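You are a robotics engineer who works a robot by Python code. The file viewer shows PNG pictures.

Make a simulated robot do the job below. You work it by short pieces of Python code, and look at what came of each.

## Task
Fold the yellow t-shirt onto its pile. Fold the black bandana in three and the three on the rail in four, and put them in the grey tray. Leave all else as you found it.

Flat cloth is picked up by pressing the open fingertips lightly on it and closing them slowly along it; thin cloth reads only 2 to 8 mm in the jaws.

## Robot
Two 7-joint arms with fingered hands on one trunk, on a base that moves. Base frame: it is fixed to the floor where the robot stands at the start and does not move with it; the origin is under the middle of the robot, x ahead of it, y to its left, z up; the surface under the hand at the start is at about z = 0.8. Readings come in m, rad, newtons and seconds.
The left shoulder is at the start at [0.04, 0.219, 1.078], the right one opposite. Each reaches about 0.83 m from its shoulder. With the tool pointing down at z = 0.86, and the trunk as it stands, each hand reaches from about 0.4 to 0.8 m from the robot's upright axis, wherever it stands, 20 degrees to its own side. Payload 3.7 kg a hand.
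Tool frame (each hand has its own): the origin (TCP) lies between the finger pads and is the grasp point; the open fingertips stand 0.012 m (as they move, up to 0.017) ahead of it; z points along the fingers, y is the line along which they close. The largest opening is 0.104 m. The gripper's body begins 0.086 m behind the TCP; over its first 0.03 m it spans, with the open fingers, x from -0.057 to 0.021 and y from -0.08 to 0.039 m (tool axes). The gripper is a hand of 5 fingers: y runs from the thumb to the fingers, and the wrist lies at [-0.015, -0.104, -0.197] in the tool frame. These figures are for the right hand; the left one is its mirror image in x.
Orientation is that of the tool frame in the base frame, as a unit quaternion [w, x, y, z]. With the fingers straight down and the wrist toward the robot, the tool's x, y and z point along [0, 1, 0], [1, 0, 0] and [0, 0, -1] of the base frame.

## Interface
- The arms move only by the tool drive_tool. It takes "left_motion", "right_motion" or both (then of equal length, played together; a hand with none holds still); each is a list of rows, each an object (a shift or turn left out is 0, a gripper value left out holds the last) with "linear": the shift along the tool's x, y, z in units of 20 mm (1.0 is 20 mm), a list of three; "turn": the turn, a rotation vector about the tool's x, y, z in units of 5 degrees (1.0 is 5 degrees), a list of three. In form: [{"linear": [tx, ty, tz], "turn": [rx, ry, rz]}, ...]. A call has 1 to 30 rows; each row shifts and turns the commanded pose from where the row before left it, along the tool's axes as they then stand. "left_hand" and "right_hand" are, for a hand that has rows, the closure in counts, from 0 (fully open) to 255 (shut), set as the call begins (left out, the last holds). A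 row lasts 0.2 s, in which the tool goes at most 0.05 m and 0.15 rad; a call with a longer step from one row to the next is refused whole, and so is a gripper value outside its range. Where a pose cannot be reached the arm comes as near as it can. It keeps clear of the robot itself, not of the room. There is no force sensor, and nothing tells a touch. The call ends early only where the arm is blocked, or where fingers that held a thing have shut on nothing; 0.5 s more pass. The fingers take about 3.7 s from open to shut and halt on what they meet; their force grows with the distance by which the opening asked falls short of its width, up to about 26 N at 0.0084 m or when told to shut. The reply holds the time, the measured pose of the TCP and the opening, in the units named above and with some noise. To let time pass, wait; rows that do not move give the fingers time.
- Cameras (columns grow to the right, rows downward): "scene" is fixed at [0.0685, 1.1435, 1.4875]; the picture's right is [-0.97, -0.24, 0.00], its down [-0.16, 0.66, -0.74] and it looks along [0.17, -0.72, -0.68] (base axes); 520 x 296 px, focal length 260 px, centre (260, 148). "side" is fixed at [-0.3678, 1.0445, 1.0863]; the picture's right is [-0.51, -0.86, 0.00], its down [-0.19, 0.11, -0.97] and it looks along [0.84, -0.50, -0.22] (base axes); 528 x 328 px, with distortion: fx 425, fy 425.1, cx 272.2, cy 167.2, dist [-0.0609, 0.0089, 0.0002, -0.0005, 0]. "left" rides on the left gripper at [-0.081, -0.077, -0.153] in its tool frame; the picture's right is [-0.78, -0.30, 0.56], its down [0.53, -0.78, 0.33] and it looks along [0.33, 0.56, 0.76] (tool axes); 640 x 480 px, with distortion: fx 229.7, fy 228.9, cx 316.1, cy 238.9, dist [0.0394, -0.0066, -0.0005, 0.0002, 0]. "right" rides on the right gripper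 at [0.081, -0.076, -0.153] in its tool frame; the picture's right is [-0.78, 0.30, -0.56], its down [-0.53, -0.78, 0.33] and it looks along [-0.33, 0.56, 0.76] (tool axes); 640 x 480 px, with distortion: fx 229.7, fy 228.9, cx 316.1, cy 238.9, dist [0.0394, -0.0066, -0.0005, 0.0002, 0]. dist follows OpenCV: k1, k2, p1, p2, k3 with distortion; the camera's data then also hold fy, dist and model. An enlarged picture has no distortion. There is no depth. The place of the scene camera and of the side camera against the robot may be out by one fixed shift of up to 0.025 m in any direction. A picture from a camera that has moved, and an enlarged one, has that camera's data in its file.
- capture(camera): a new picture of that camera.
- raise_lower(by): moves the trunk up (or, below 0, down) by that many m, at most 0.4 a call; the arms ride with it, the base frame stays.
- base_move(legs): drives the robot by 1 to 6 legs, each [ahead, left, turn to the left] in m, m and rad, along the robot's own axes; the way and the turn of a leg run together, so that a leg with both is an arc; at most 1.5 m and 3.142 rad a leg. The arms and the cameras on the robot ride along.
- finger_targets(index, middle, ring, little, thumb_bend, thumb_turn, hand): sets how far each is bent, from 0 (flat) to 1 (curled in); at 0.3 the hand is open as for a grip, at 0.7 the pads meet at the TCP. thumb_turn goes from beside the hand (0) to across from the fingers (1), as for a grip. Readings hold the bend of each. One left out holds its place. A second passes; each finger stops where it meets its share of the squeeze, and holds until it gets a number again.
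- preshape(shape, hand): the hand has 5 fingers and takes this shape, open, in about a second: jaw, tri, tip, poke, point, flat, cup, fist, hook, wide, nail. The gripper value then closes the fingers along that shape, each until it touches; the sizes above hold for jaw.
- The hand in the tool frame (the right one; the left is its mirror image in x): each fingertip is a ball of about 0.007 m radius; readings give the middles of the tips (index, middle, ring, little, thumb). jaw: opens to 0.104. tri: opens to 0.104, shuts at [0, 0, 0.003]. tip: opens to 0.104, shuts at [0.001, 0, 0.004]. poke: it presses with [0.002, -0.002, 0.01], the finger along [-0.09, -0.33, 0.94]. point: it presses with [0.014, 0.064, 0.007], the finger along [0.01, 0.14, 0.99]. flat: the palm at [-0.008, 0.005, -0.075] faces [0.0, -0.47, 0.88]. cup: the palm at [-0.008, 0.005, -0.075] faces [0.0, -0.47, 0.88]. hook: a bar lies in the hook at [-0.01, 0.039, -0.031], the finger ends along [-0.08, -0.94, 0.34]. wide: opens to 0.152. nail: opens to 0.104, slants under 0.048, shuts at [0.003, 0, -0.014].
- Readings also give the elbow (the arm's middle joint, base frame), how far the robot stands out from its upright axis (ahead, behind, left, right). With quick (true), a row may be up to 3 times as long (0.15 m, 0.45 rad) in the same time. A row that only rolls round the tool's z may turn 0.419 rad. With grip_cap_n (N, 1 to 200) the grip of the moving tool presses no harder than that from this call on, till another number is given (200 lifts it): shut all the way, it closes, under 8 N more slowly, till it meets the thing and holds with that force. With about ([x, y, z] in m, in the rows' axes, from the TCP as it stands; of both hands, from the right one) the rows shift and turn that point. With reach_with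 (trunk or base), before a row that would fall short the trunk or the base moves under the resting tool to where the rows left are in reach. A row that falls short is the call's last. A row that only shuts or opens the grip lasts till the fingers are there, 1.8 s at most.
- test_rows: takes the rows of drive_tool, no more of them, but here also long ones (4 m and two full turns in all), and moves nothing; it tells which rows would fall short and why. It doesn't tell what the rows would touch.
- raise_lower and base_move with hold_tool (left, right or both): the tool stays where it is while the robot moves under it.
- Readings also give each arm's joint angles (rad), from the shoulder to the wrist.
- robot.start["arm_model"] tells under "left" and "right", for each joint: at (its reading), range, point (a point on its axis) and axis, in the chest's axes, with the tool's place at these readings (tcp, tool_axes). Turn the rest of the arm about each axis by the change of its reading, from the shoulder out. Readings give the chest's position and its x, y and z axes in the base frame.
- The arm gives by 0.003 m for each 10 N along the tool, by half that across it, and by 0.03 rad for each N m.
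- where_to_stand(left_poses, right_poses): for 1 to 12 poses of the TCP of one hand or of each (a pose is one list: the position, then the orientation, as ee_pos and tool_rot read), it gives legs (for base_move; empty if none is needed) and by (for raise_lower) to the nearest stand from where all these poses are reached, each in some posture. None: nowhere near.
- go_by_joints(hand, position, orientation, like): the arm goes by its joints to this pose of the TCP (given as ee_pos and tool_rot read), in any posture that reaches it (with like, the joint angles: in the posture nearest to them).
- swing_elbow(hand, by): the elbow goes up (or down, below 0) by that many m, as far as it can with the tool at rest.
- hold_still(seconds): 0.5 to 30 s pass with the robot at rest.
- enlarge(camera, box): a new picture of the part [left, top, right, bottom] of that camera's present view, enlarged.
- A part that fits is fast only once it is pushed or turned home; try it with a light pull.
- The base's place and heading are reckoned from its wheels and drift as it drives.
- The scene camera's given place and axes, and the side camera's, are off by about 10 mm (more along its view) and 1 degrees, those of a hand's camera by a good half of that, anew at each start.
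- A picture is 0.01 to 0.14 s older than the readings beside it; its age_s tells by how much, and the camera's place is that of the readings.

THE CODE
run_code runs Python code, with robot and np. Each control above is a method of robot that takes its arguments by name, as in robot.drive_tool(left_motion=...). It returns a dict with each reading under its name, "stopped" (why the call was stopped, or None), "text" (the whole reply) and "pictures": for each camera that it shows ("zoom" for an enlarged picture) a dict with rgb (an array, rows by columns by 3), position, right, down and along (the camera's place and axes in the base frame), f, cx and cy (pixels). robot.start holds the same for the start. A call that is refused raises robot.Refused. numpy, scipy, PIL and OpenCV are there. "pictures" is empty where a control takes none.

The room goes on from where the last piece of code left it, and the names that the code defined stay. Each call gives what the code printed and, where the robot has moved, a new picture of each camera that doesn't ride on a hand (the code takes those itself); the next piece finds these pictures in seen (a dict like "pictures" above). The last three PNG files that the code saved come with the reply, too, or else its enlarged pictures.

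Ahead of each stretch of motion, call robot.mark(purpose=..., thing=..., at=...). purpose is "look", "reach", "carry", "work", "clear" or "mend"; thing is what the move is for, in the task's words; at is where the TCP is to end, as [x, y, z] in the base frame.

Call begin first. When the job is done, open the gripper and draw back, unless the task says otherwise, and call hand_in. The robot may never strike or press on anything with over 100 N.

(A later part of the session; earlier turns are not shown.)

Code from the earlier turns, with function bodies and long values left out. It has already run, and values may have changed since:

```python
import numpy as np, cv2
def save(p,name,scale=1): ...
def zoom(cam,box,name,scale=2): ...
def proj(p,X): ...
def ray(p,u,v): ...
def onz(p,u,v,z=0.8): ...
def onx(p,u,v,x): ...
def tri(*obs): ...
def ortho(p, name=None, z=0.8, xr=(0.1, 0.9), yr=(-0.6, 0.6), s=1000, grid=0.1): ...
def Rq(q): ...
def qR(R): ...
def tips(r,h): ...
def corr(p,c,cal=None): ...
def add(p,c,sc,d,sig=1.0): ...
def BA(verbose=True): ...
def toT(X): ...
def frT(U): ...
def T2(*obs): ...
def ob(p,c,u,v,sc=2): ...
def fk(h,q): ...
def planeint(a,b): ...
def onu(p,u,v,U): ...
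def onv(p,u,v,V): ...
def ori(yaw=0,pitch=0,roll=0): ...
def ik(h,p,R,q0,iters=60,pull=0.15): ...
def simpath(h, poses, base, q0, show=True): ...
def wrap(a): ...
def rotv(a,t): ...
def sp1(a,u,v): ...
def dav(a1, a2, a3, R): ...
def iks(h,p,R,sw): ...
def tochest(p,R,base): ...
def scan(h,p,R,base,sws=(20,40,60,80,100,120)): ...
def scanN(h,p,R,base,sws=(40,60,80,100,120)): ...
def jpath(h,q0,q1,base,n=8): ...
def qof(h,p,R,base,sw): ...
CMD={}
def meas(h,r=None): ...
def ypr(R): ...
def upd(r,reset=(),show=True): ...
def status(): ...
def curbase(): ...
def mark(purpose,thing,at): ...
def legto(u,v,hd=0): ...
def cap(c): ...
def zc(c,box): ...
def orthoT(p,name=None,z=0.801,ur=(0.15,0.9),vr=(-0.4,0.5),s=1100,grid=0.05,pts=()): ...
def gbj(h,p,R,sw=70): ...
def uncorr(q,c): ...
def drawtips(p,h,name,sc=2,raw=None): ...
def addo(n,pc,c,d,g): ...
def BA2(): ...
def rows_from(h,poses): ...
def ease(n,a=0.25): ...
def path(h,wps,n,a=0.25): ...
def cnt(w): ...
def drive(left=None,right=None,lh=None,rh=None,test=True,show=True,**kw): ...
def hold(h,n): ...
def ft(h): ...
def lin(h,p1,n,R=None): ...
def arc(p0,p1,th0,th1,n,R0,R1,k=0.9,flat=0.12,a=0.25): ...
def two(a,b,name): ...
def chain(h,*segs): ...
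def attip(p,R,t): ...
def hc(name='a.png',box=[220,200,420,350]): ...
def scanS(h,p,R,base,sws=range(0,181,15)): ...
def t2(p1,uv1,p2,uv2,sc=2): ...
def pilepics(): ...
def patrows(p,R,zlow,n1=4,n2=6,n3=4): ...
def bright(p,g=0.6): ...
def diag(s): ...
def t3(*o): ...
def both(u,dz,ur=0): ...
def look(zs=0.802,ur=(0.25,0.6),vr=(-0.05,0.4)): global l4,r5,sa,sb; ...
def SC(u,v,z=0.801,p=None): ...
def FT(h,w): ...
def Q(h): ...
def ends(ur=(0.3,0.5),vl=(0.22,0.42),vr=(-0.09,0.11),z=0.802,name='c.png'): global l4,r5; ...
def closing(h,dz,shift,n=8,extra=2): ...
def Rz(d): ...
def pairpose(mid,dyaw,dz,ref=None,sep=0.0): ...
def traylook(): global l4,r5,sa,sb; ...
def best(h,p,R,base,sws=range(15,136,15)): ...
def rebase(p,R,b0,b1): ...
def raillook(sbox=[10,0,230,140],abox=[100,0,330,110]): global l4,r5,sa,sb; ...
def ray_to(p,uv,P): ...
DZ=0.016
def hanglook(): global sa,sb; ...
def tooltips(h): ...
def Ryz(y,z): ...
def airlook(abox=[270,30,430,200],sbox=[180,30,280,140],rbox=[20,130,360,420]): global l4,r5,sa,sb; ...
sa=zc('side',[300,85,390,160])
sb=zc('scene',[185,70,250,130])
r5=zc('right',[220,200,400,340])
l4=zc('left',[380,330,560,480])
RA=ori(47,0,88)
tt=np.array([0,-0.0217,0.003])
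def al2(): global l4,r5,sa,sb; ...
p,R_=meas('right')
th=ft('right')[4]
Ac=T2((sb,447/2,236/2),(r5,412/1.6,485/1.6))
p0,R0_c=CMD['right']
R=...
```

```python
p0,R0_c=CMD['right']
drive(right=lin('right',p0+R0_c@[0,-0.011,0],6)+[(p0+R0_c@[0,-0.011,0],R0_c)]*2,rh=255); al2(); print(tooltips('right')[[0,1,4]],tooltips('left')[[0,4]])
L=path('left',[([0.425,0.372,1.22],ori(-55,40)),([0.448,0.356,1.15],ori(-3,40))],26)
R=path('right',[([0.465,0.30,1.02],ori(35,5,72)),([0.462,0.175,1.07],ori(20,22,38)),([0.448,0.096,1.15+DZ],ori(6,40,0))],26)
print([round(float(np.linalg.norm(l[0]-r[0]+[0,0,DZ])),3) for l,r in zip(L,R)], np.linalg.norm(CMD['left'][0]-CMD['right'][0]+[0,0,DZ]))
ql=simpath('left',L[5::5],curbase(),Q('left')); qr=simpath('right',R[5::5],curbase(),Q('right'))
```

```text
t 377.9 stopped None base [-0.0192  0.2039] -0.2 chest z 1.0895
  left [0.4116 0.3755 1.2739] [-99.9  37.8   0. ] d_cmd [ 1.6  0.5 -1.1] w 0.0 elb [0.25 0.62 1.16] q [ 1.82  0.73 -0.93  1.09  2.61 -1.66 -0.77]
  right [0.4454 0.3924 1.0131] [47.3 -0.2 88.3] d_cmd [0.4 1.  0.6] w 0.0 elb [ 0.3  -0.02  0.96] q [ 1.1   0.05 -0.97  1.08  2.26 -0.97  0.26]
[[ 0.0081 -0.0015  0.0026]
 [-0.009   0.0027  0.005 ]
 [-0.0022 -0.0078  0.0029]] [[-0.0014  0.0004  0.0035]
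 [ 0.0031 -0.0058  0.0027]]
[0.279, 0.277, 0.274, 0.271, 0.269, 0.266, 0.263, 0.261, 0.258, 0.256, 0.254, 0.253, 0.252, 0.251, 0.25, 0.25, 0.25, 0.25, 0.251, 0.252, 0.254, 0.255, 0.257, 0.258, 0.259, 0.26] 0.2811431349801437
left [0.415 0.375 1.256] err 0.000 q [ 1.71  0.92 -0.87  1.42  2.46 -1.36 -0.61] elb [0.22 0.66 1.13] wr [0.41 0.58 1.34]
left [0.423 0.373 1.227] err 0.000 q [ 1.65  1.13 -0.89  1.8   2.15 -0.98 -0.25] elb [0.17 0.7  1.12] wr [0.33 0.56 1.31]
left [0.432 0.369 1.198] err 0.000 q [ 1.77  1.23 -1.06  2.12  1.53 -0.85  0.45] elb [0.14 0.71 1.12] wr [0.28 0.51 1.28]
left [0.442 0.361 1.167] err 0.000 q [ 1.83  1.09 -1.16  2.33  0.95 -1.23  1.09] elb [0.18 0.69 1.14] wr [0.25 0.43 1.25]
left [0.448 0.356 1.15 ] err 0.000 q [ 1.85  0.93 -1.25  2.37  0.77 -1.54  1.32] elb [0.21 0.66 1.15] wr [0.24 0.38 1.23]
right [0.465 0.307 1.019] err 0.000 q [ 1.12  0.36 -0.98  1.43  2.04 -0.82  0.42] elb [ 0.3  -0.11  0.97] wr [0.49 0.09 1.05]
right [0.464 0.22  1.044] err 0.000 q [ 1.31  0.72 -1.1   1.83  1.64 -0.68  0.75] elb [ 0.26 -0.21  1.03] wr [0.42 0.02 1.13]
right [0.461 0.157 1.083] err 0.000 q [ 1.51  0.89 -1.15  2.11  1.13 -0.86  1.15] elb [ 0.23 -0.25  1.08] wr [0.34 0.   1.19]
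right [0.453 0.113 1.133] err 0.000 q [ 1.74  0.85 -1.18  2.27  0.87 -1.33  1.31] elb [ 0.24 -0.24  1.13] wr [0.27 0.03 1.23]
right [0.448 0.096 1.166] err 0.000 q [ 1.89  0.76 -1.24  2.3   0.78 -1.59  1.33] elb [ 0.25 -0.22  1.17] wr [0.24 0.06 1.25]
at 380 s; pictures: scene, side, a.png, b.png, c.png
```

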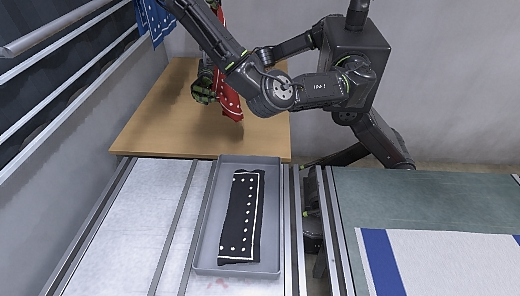

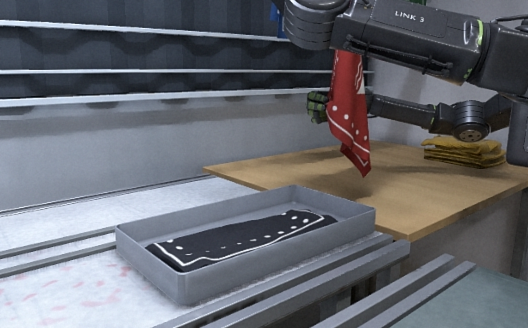

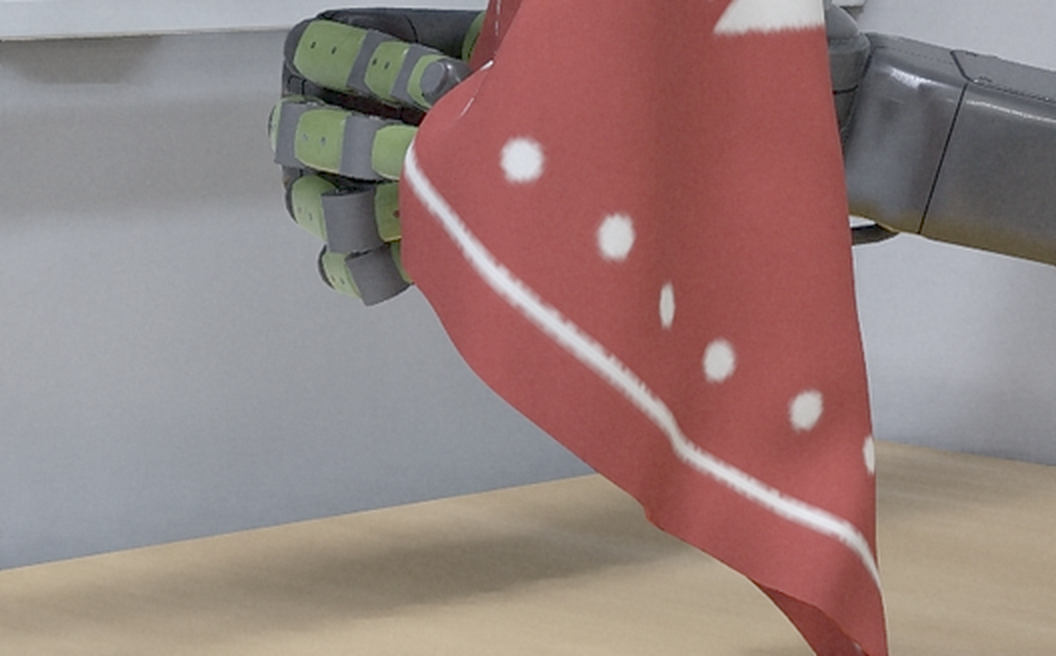

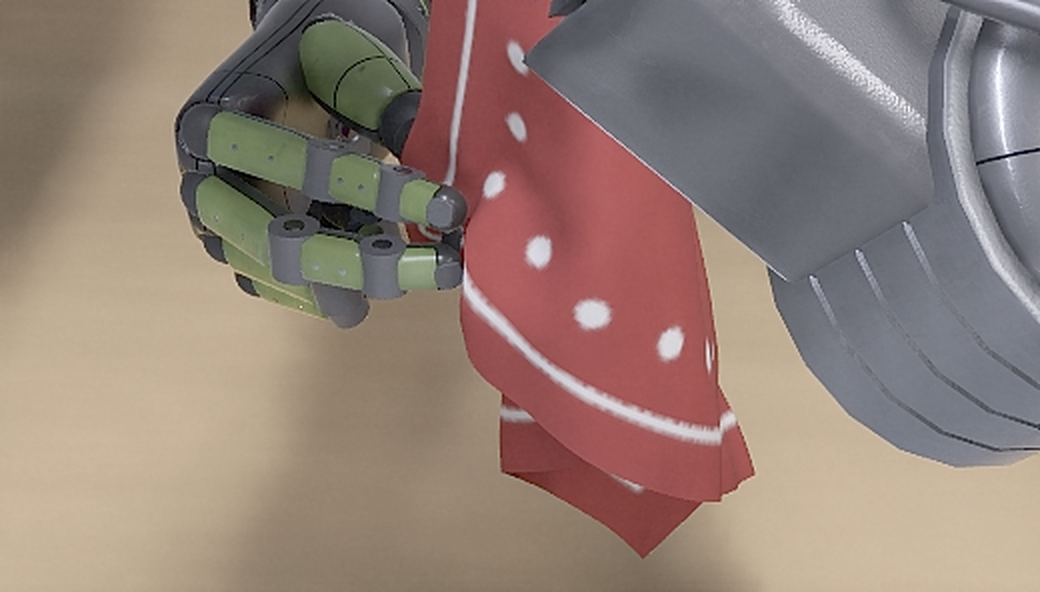

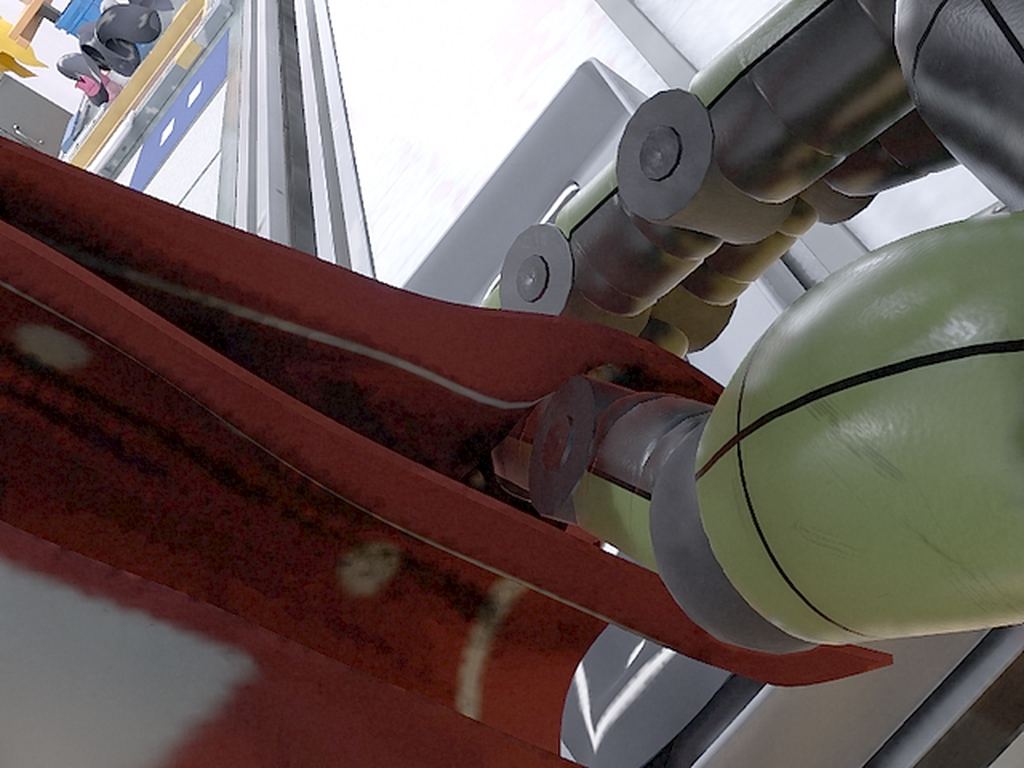

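```python
mark('carry','red bandana',[0.448,0.356,1.14])
L=path('left',[([0.425,0.372,1.215],ori(-55,40)),([0.448,0.356,1.14],ori(-3,40))],22)
R=path('right',[([0.465,0.30,1.015],ori(35,5,72)),([0.462,0.175,1.055],ori(20,22,38)),([0.448,0.100,1.122+DZ],ori(6,40,0))],22)
drive(left=L,right=R,grip_cap_n=8)
hanglook(); print(tooltips('right')[[0,1,4]],tooltips('left')[[0,4]]); hc('c.png',[230,200,410,340])
```

```text
t 385.7 stopped None base [-0.0192  0.2039] -0.2 chest z 1.0903
  left [0.4489 0.3555 1.1399] [-2.8 40.  -0.4] d_cmd [ 0.9 -0.5 -0.1] w 0.0 elb [0.21 0.66 1.15] q [ 1.83  0.93 -1.26  2.38  0.73 -1.54  1.33]
  right [0.4482 0.0997 1.1375] [ 5.7 39.9  0.3] d_cmd [ 0.2 -0.3 -0.5] w 0.0 elb [ 0.25 -0.22  1.16] q [ 1.82  0.76 -1.27  2.35  0.7  -1.6   1.38]
[[ 0.0081 -0.0015  0.0026]
 [-0.0074  0.0019  0.0052]
 [-0.0018 -0.0092  0.0032]] [[-0.002   0.0025  0.0045]
 [ 0.0026 -0.0075  0.0033]]
at 388 s; pictures: scene, side, a.png, b.png, c.png
```

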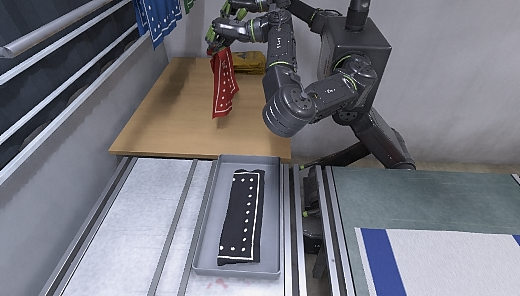

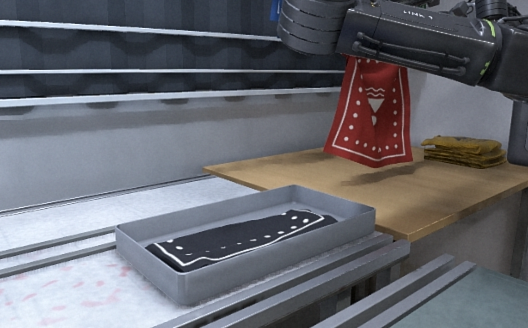

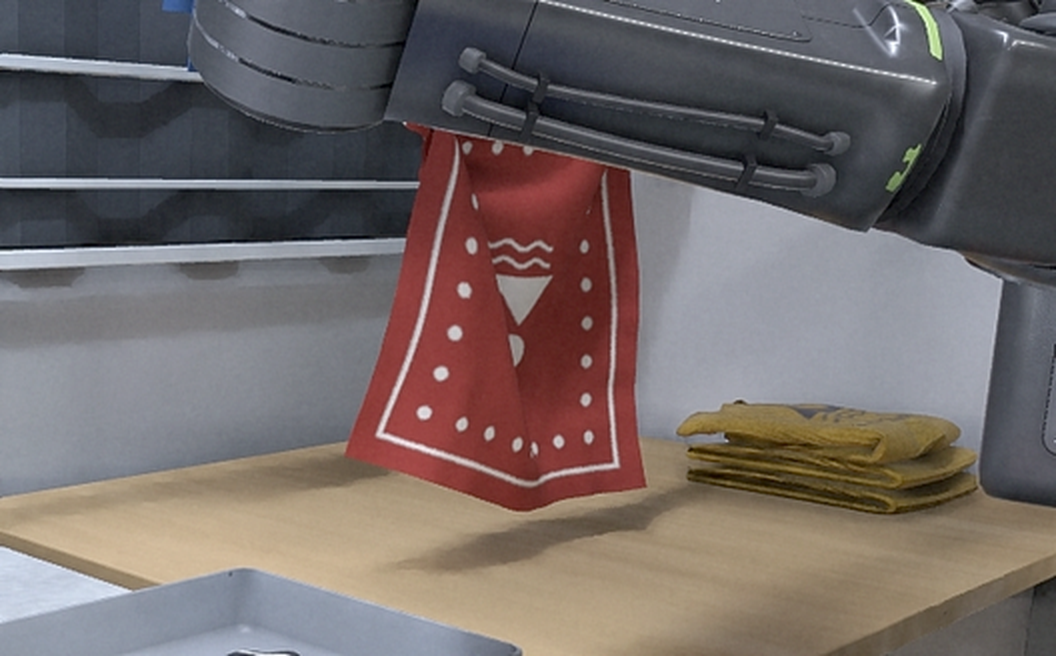

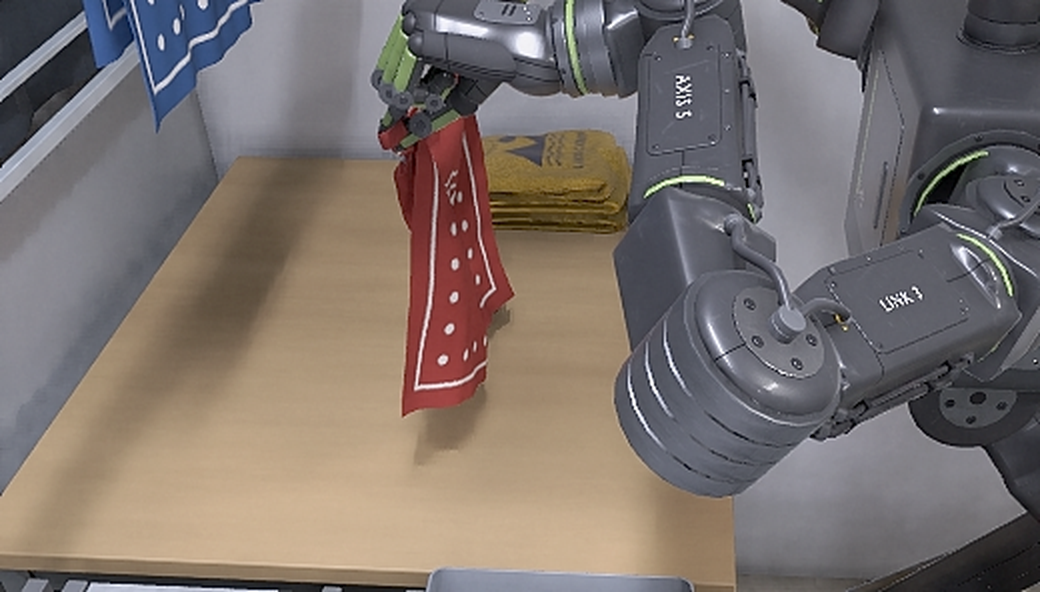

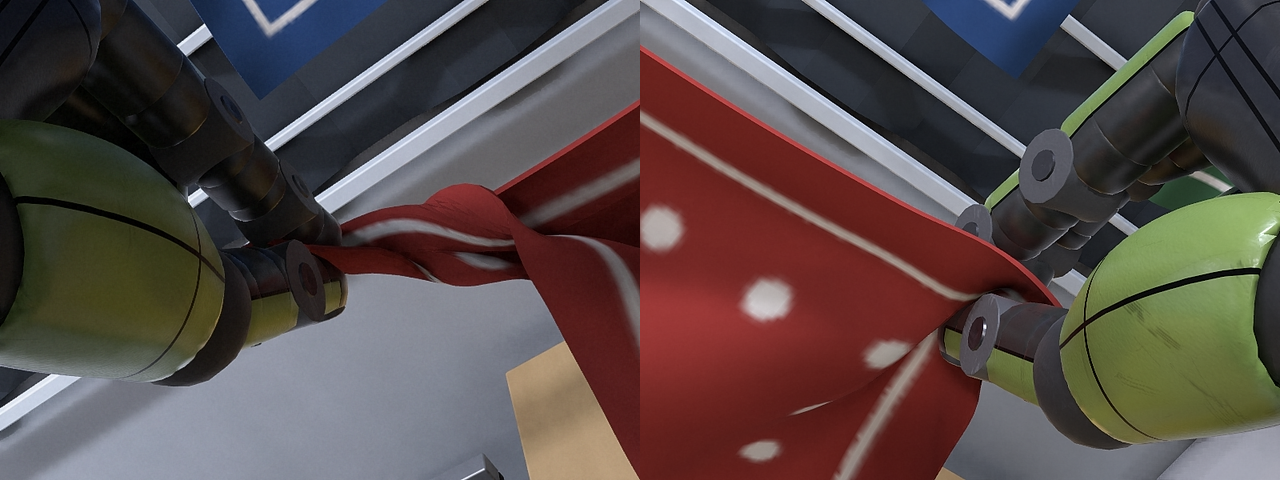

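```python
print(t2(sb,(402,415),sa,(346,455)),t2(sb,(514,296),sa,(647,487)))
mark('mend','red bandana',[0.71,0.356,0.83])
L=chain('left',([([0.418,0.356,1.115],ori(-3,28))],7),([([0.435,0.356,1.075],ori(-3,26)),([0.58,0.356,0.935],ori(-3,16)),([0.715,0.356,0.83],ori(-3,8))],22))
R=chain('right',([([0.418,0.100,1.097+DZ],ori(6,28))],7),([([0.43,0.100,1.06+DZ],ori(6,26)),([0.568,0.100,0.925+DZ],ori(6,16)),([0.695,0.100,0.822+DZ],ori(6,8))],22))
ql=simpath('left',L[6::7]+[L[-1]],curbase(),Q('left')); qr=simpath('right',R[6::7]+[R[-1]],curbase(),Q('right'))
```

```text
(array([0.4799, 0.351 , 0.8907]), [0.0, 0.0]) (array([0.4205, 0.0608, 0.838 ]), [0.0007, 0.0007])
left [0.418 0.356 1.115] err 0.000 q [ 1.89  0.94 -1.25  2.38  1.   -1.6   1.33] elb [0.21 0.66 1.16] wr [0.23 0.38 1.24]
left [0.479 0.356 1.021] err 0.000 q [ 1.69  0.92 -1.43  2.24  0.78 -1.41  1.31] elb [0.23 0.66 1.12] wr [0.31 0.38 1.16]
left [0.605 0.356 0.914] err 0.000 q [ 1.52  0.7  -1.54  1.67  0.75 -1.07  1.12] elb [0.27 0.61 1.08] wr [0.46 0.38 1.08]
left [0.709 0.356 0.834] err 0.000 q [ 1.43  0.36 -1.56  0.9   1.   -0.79  0.72] elb [0.32 0.51 1.05] wr [0.58 0.38 1.01]
left [0.715 0.356 0.83 ] err 0.000 q [ 1.42  0.33 -1.55  0.83  1.03 -0.78  0.67] elb [0.32 0.5  1.05] wr [0.59 0.38 1.01]
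right [0.418 0.1   1.113] err 0.000 q [ 1.88  0.74 -1.27  2.33  0.96 -1.65  1.39] elb [ 0.25 -0.22  1.17] wr [0.24 0.07 1.24]
right [0.471 0.1   1.022] err 0.000 q [ 1.72  0.75 -1.45  2.22  0.78 -1.47  1.38] elb [ 0.26 -0.22  1.13] wr [0.3  0.07 1.16]
right [0.592 0.1   0.92 ] err 0.000 q [ 1.55  0.59 -1.56  1.68  0.75 -1.12  1.17] elb [ 0.29 -0.18  1.08] wr [0.44 0.07 1.08]
right [0.689 0.1   0.842] err 0.000 q [ 1.45  0.31 -1.58  1.    0.95 -0.85  0.82] elb [ 0.32 -0.1   1.05] wr [0.56 0.07 1.02]
right [0.695 0.1   0.838] err 0.000 q [ 1.44  0.29 -1.58  0.94  0.97 -0.83  0.78] elb [ 0.32 -0.09  1.05] wr [0.57 0.07 1.02]
at 388 s; pictures: none, as the robot has not moved
```

```python
L=chain('left',([([0.420,0.356,1.085],ori(-3,28))],7),([([0.433,0.356,1.04],ori(-3,26)),([0.555,0.356,0.92],ori(-3,16)),([0.668,0.356,0.828],ori(-3,8))],22))
R=chain('right',([([0.418,0.100,1.097+DZ],ori(6,28))],7),([([0.43,0.100,1.06+DZ],ori(6,26)),([0.568,0.100,0.925+DZ],ori(6,16)),([0.695,0.100,0.826+DZ],ori(6,8))],22))
drive(left=L,right=R)
def tl(name='c.png',z=0.802,ur=(0.35,0.8),vr=(0.0,0.46)):
    global sa,sb,l4,r5
    sa=zc('side',[220,110,440,215]); sb=zc('scene',[130,65,270,160]); l4=cap('left'); r5=cap('right')
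    save(bright(sa,0.75),'a.png',2); save(bright(sb,0.75),'b.png',2)
    two(orthoT(bright(l4,0.8),z=z-0.005,ur=ur,vr=vr,s=1350,pts=ft('left')),orthoT(bright(r5,0.8),z=z+0.008,ur=ur,vr=vr,s=1350,pts=ft('right')),name)
tl()
```

```text
t 393.9 stopped None base [-0.0192  0.2039] -0.2 chest z 1.0906
  left [0.6696 0.3561 0.8281] [-3.   8.  -0.2] d_cmd [1.6 0.1 0.1] w 0.0 elb [0.3  0.55 1.04] q [ 1.39  0.49 -1.52  1.2   0.85 -0.9   0.89]
  right [0.6957 0.1004 0.8419] [6.  8.2 0.1] d_cmd [ 0.7  0.4 -0.1] w 0.0 elb [ 0.32 -0.09  1.05] q [ 1.41  0.3  -1.49  0.98  0.92 -0.87  0.77]
at 394 s; pictures: scene, side, a.png, b.png, c.png
```

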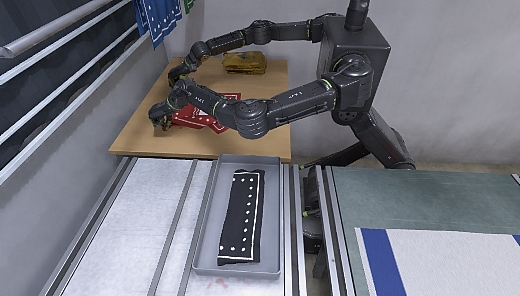

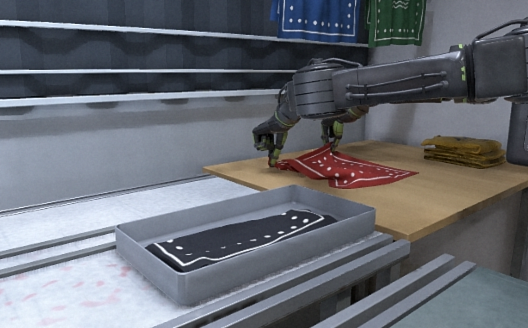

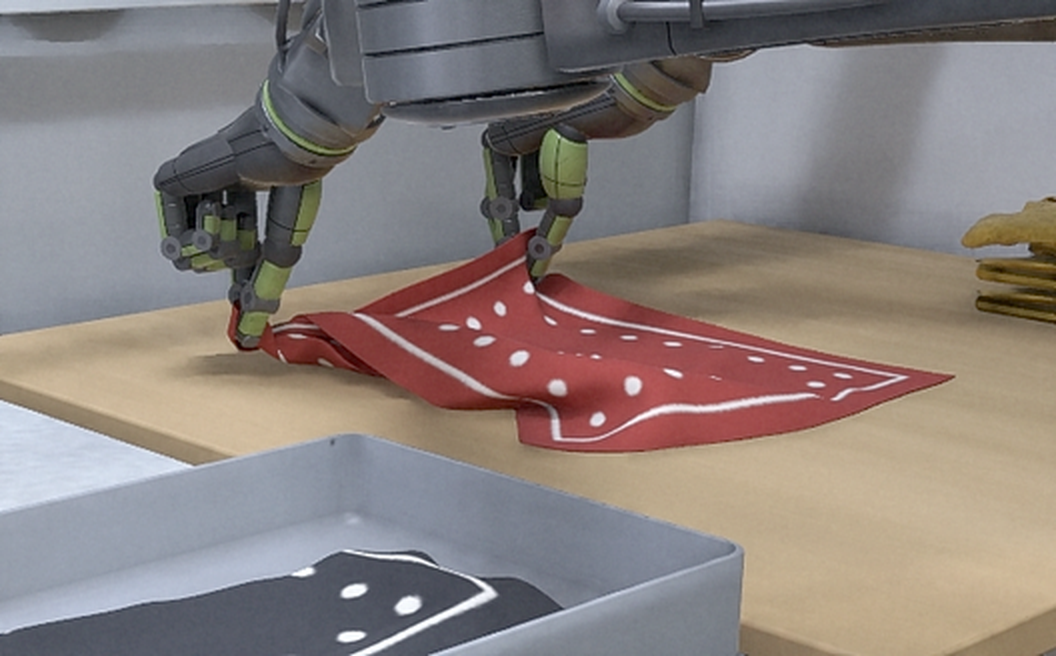

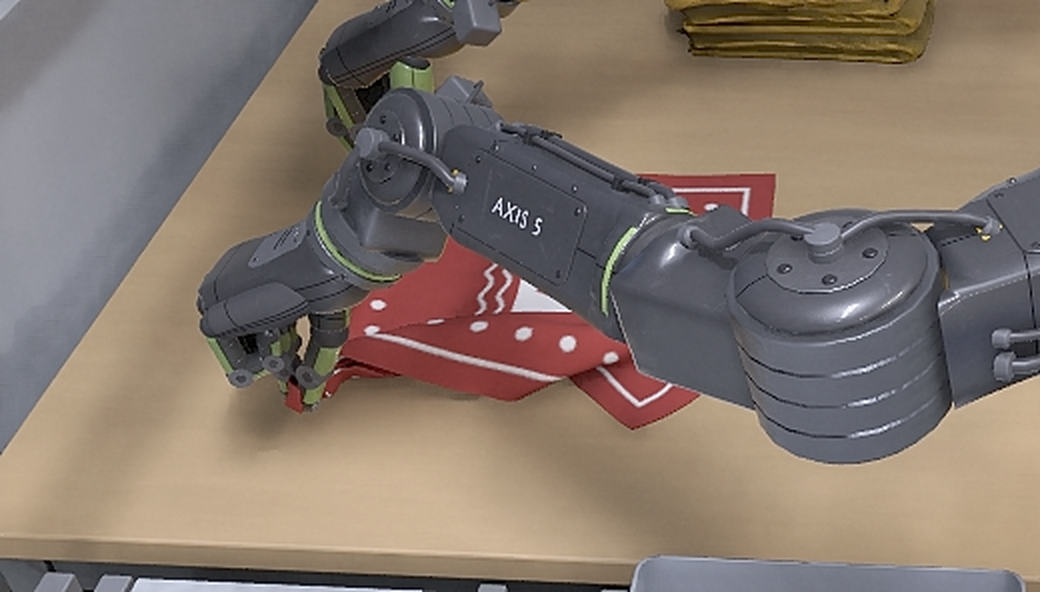

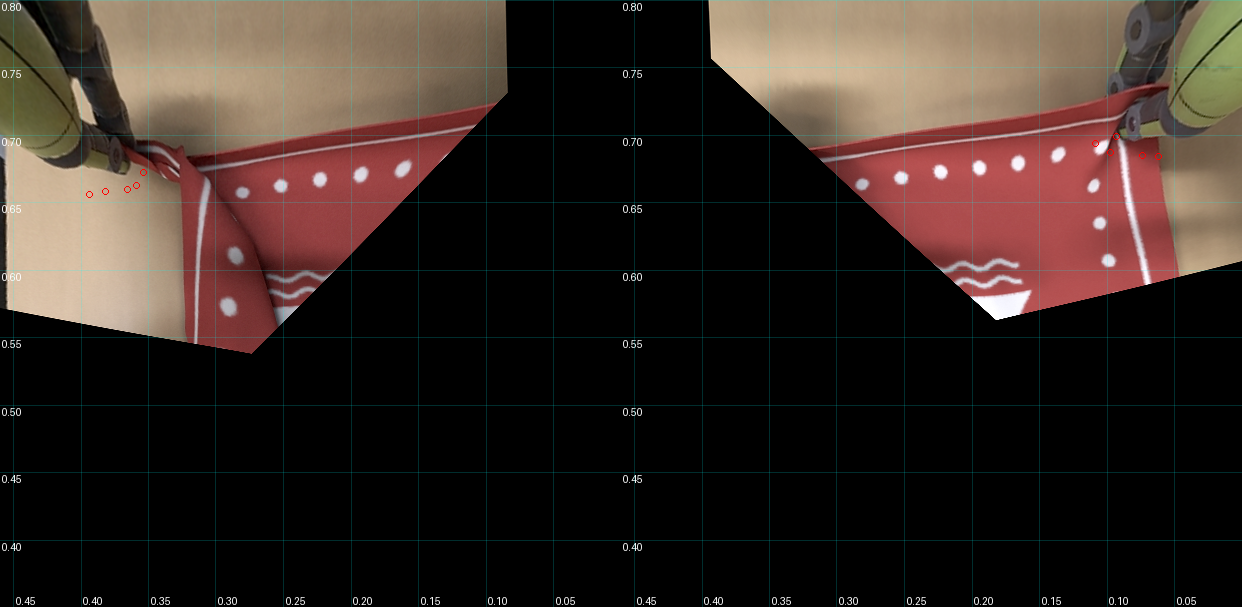

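```python
pl=CMD['left'][0]
L=chain('left',([(pl+[0,0.002,0.002],None)],5),([(pl+[0,0.02,0.03],None),([0.665,0.365,0.90],ori(-12,8))],7))
drive(left=L,lh=cnt(0.045)); tl(ur=(0.45,0.8)); hc('b.png',[240,220,460,400])
```

```text
t 397.7 stopped None base [-0.0192  0.2039] -0.2 chest z 1.0896
  left [0.6663 0.3655 0.9004] [-11.7   7.9  -0.2] d_cmd [1.3 0.5 0.4] w 0.0454 elb [0.3  0.57 1.08] q [ 1.52  0.56 -1.5   1.24  1.1  -0.91  0.61]
  right [0.6958 0.1006 0.8417] [6.  8.2 0.1] d_cmd [ 0.8  0.6 -0.3] w 0.0 elb [ 0.32 -0.09  1.04] q [ 1.42  0.3  -1.49  0.98  0.92 -0.87  0.77]
at 398 s; pictures: scene, side, a.png, c.png, b.png
```

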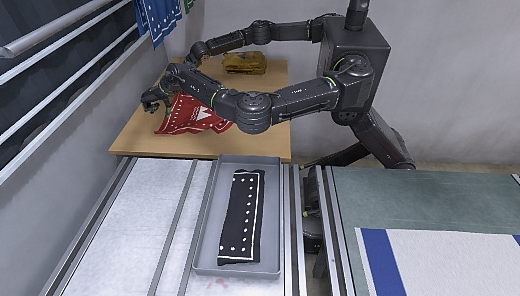

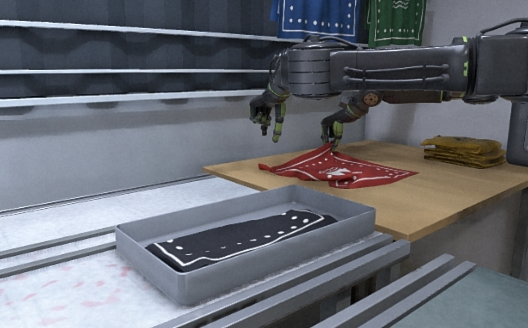

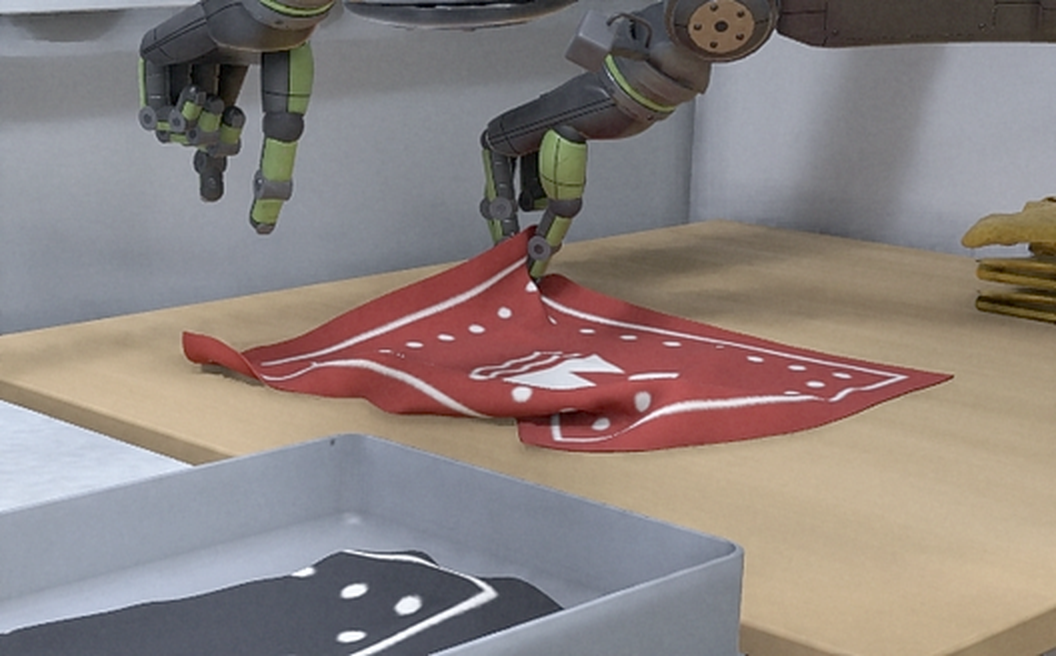

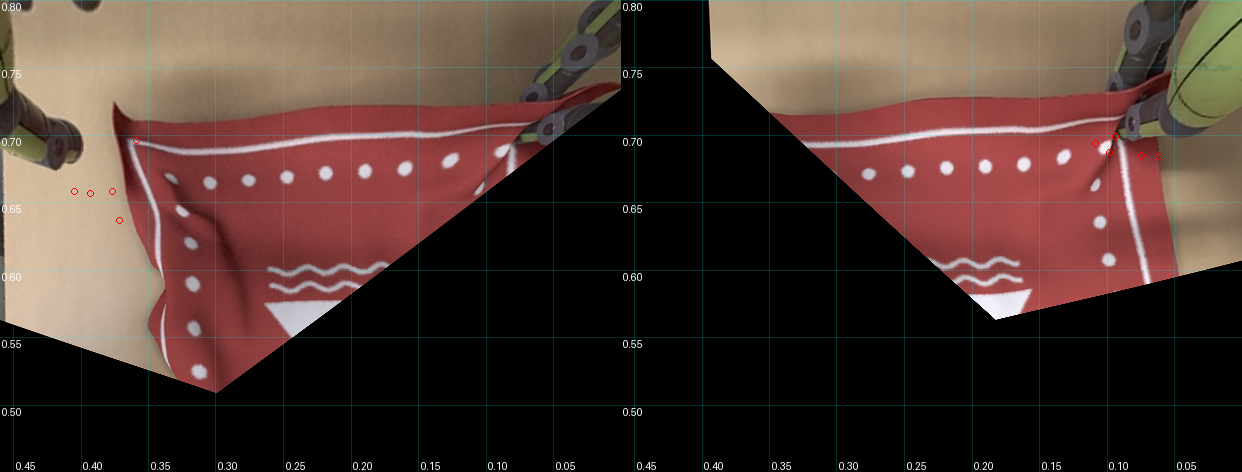

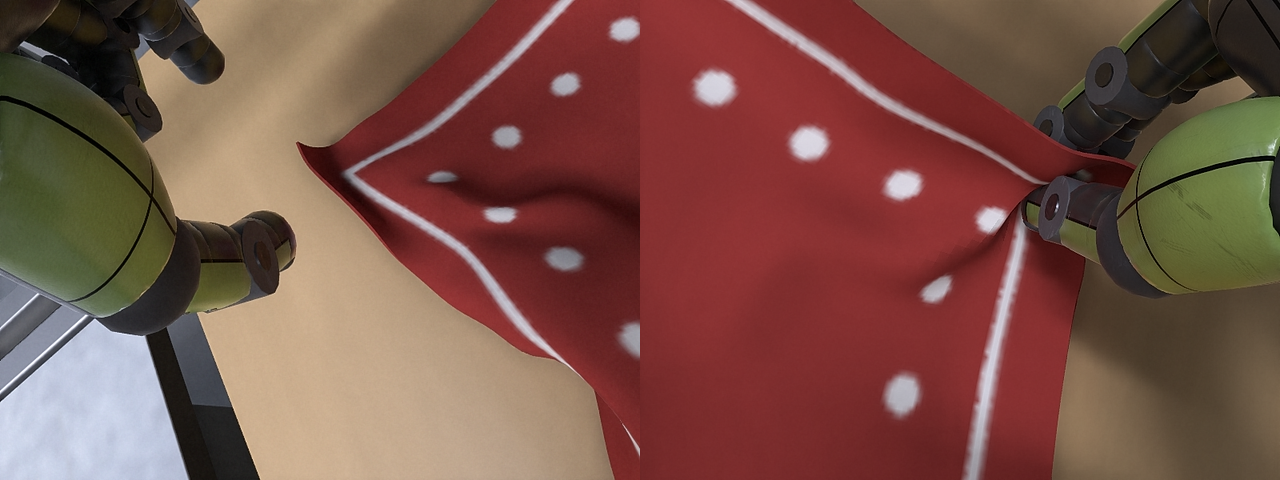

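```python
lz=zc('left',[240,220,460,400]); sb=zc('scene',[145,110,200,145]); save(bright(sb,0.7),'b.png',2)
print('corner',T2((sa,184/2,334/2),(lz,298,143)))
for uv in [(349,174),(441,177),(507,137),(500,214),(420,133)]: print(uv,[toT(onz(lz,uv[0],uv[1],z)).round(3) for z in (0.798,0.806)])
sa2=zc('side',[250,150,320,195]); save(bright(sa2,0.7),'a.png',2)
```

```text
corner (array([0.7056, 0.3681, 0.8235]), [0.0, 0.0])
(349, 174) [array([0.694, 0.363, 0.798]), array([0.69 , 0.361, 0.806])]
(441, 177) [array([0.668, 0.333, 0.798]), array([0.664, 0.332, 0.806])]
(507, 137) [array([0.664, 0.304, 0.798]), array([0.66 , 0.305, 0.806])]
(500, 214) [array([0.643, 0.325, 0.798]), array([0.64 , 0.325, 0.806])]
(420, 133) [array([0.688, 0.328, 0.798]), array([0.684, 0.328, 0.806])]
at 398 s; pictures: b.png, a.png
```

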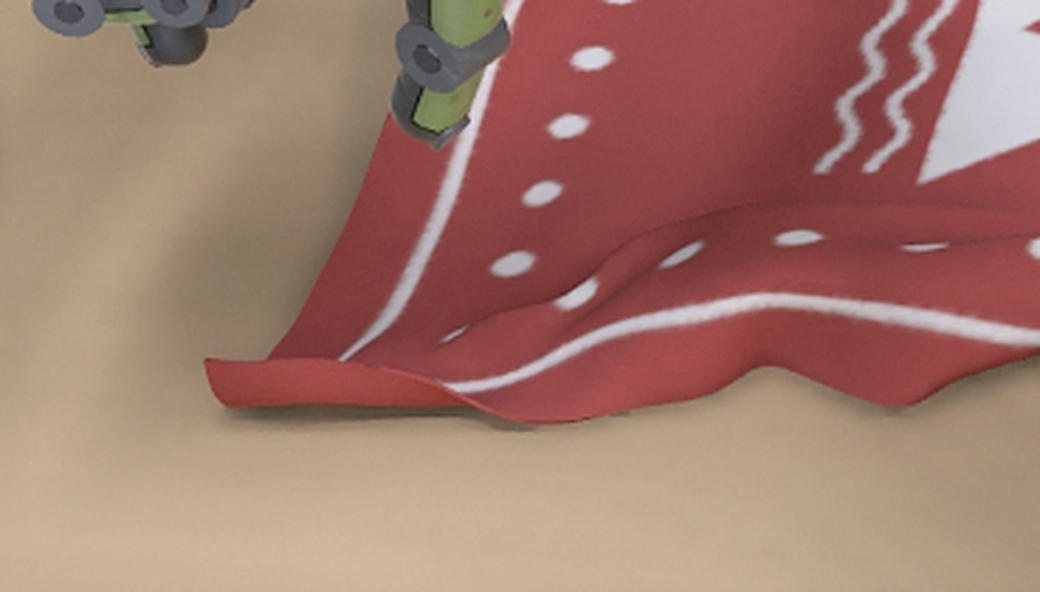

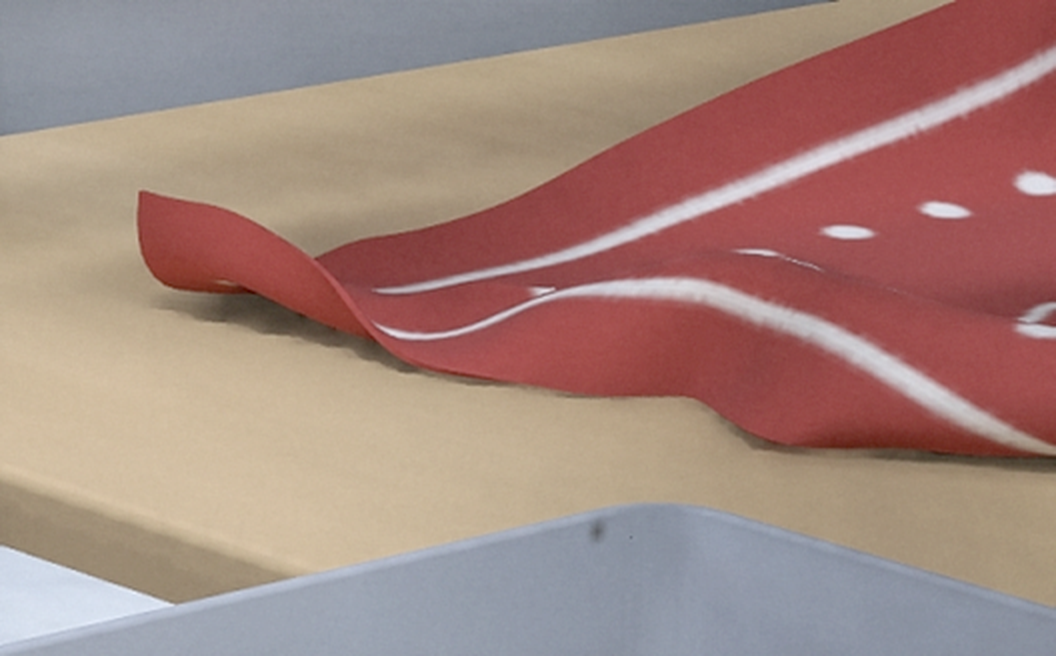

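```python
upd(robot.preshape(shape='tri',hand='left'),show=False)
g=(np.array([0.694,0.345,0.806]),ori(8,0))
drive(left=chain('left',([([0.692,0.346,0.85],g[1])],10),([g],6))+[g],lh=cnt(0.04),grip_cap_n=10)
sa2=zc('side',[240,140,330,195]); save(bright(sa2,0.7),'a.png',2); lz=zc('left',[250,230,410,360]); save(bright(lz,0.7),'b.png',1.5); print(ft('left')[[0,1,4]].round(4))
```

```text
t 402.2 stopped None base [-0.0192  0.2039] -0.2 chest z 1.0897
  left [0.6961 0.3447 0.806 ] [ 8.  -0.  -0.2] d_cmd [ 2.1 -0.3 -0. ] w 0.0402 elb [0.33 0.48 1.04] q [ 1.41  0.24 -1.52  0.77  0.98 -0.98  0.84]
  right [0.6959 0.1003 0.8418] [5.9 8.2 0.2] d_cmd [ 0.9  0.3 -0.2] w 0.0 elb [ 0.32 -0.09  1.04] q [ 1.42  0.3  -1.49  0.98  0.92 -0.87  0.77]
[[0.7249 0.3399 0.8017]
 [0.7217 0.3575 0.8025]
 [0.6686 0.3404 0.8028]]
at 402 s; pictures: scene, side, a.png, b.png
```

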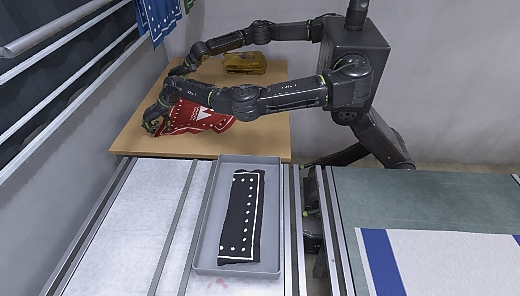

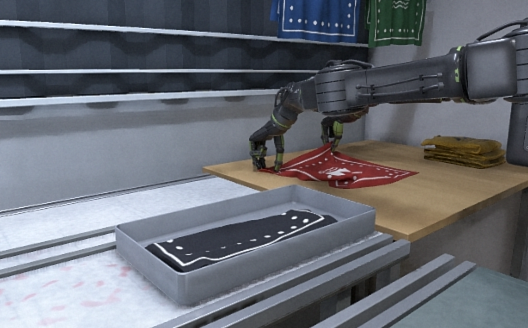

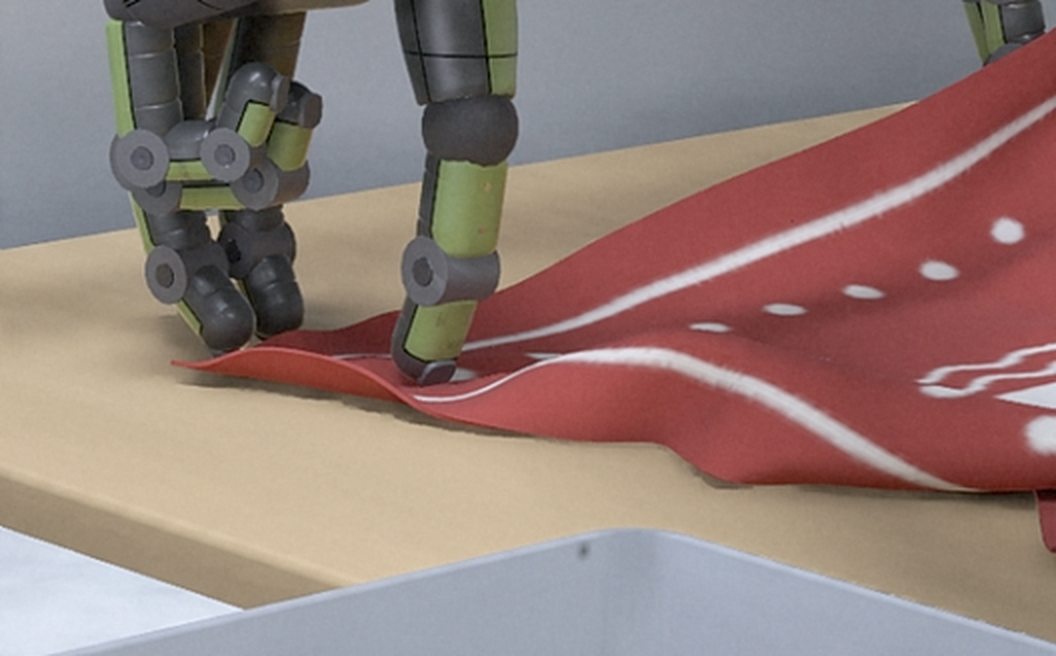

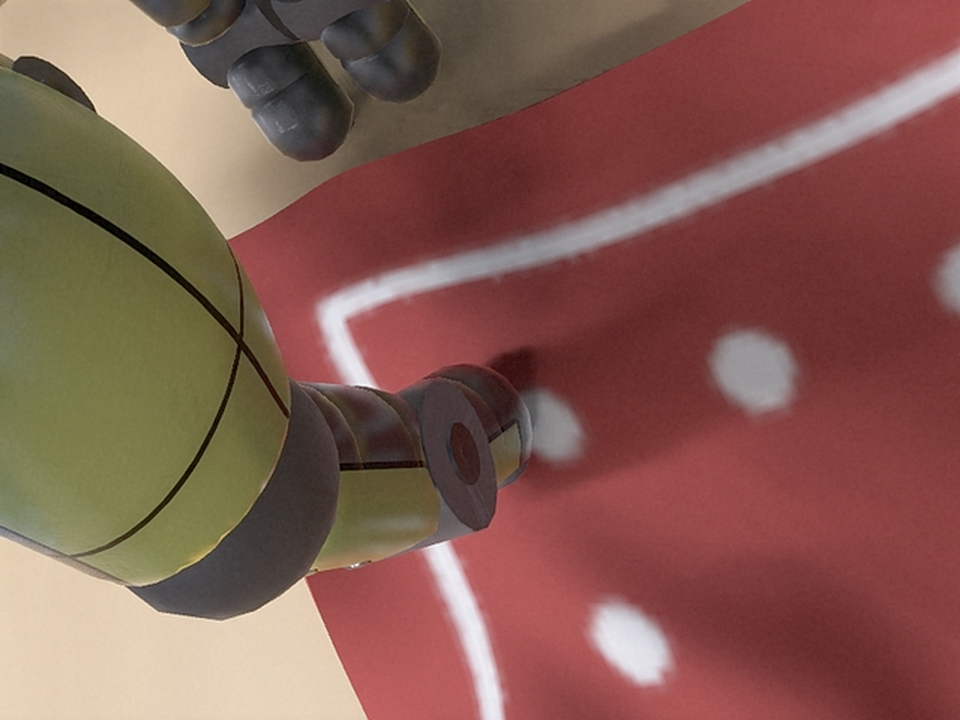

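```python
drive(left=lin('left',CMD['left'][0]+[0,0,-0.0035],2)+[(CMD['left'][0]+[0,0,-0.0035],CMD['left'][1])])
drive(left=closing('left',0,-0.018),lh=255)
drive(left=path('left',[([0.682,0.347,0.84],None)],5))
sa2=zc('side',[230,130,350,200]); save(bright(sa2,0.7),'a.png',2); lz=zc('left',[250,230,410,360]); save(bright(lz,0.7),'b.png',1.5); print(tooltips('left')[[0,1,4]],tooltips('right')[[0,1,4]])
sb=zc('scene',[130,65,270,160]); save(bright(sb,0.75),'c.png',2)
```

```text
t 402.9 stopped None base [-0.0192  0.2039] -0.2 chest z 1.0898
  left [0.6961 0.3444 0.8057] [ 8.  -0.  -0.2] d_cmd [ 2.1 -0.6  3.2] w 0.0405 elb [0.33 0.47 1.04] q [ 1.4   0.23 -1.52  0.76  0.99 -0.98  0.84]
  right [0.6954 0.1001 0.8422] [5.9 8.2 0.2] d_cmd [0.4 0.1 0.2] w 0.0 elb [ 0.32 -0.09  1.04] q [ 1.42  0.3  -1.49  0.97  0.92 -0.87  0.77]
t 405.4 stopped None base [-0.0192  0.2039] -0.2 chest z 1.0899
  left [0.679  0.3423 0.8067] [ 8.   0.1 -0.1] d_cmd [ 2.8 -0.1  4.2] w 0.0 elb [0.32 0.5  1.04] q [ 1.42  0.3  -1.58  0.92  0.97 -1.    0.95]
  right [0.6958 0.0999 0.8418] [5.9 8.2 0.2] d_cmd [ 0.8 -0.1 -0.2] w 0.0 elb [ 0.32 -0.09  1.04] q [ 1.42  0.3  -1.49  0.97  0.92 -0.87  0.76]
t 407.2 stopped None base [-0.0192  0.2039] -0.2 chest z 1.0899
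  left [0.6832 0.3469 0.8406] [ 8.  -0.1 -0.1] d_cmd [ 1.2 -0.1  0.6] w 0.0 elb [0.32 0.5  1.06] q [ 1.47  0.31 -1.54  0.92  1.   -1.06  0.9 ]
  right [0.696  0.1002 0.8418] [5.9 8.2 0.2] d_cmd [ 1.   0.2 -0.2] w 0.0 elb [ 0.32 -0.09  1.04] q [ 1.42  0.3  -1.49  0.98  0.92 -0.87  0.77]
[[-0.0083  0.0015  0.0034]
 [ 0.0061  0.0035  0.0042]
 [ 0.0007 -0.0138  0.0045]] [[ 0.0081 -0.0015  0.0026]
 [-0.0075  0.0019  0.0052]
 [-0.0012 -0.0086  0.0023]]
at 408 s; pictures: scene, side, a.png, b.png, c.png
```

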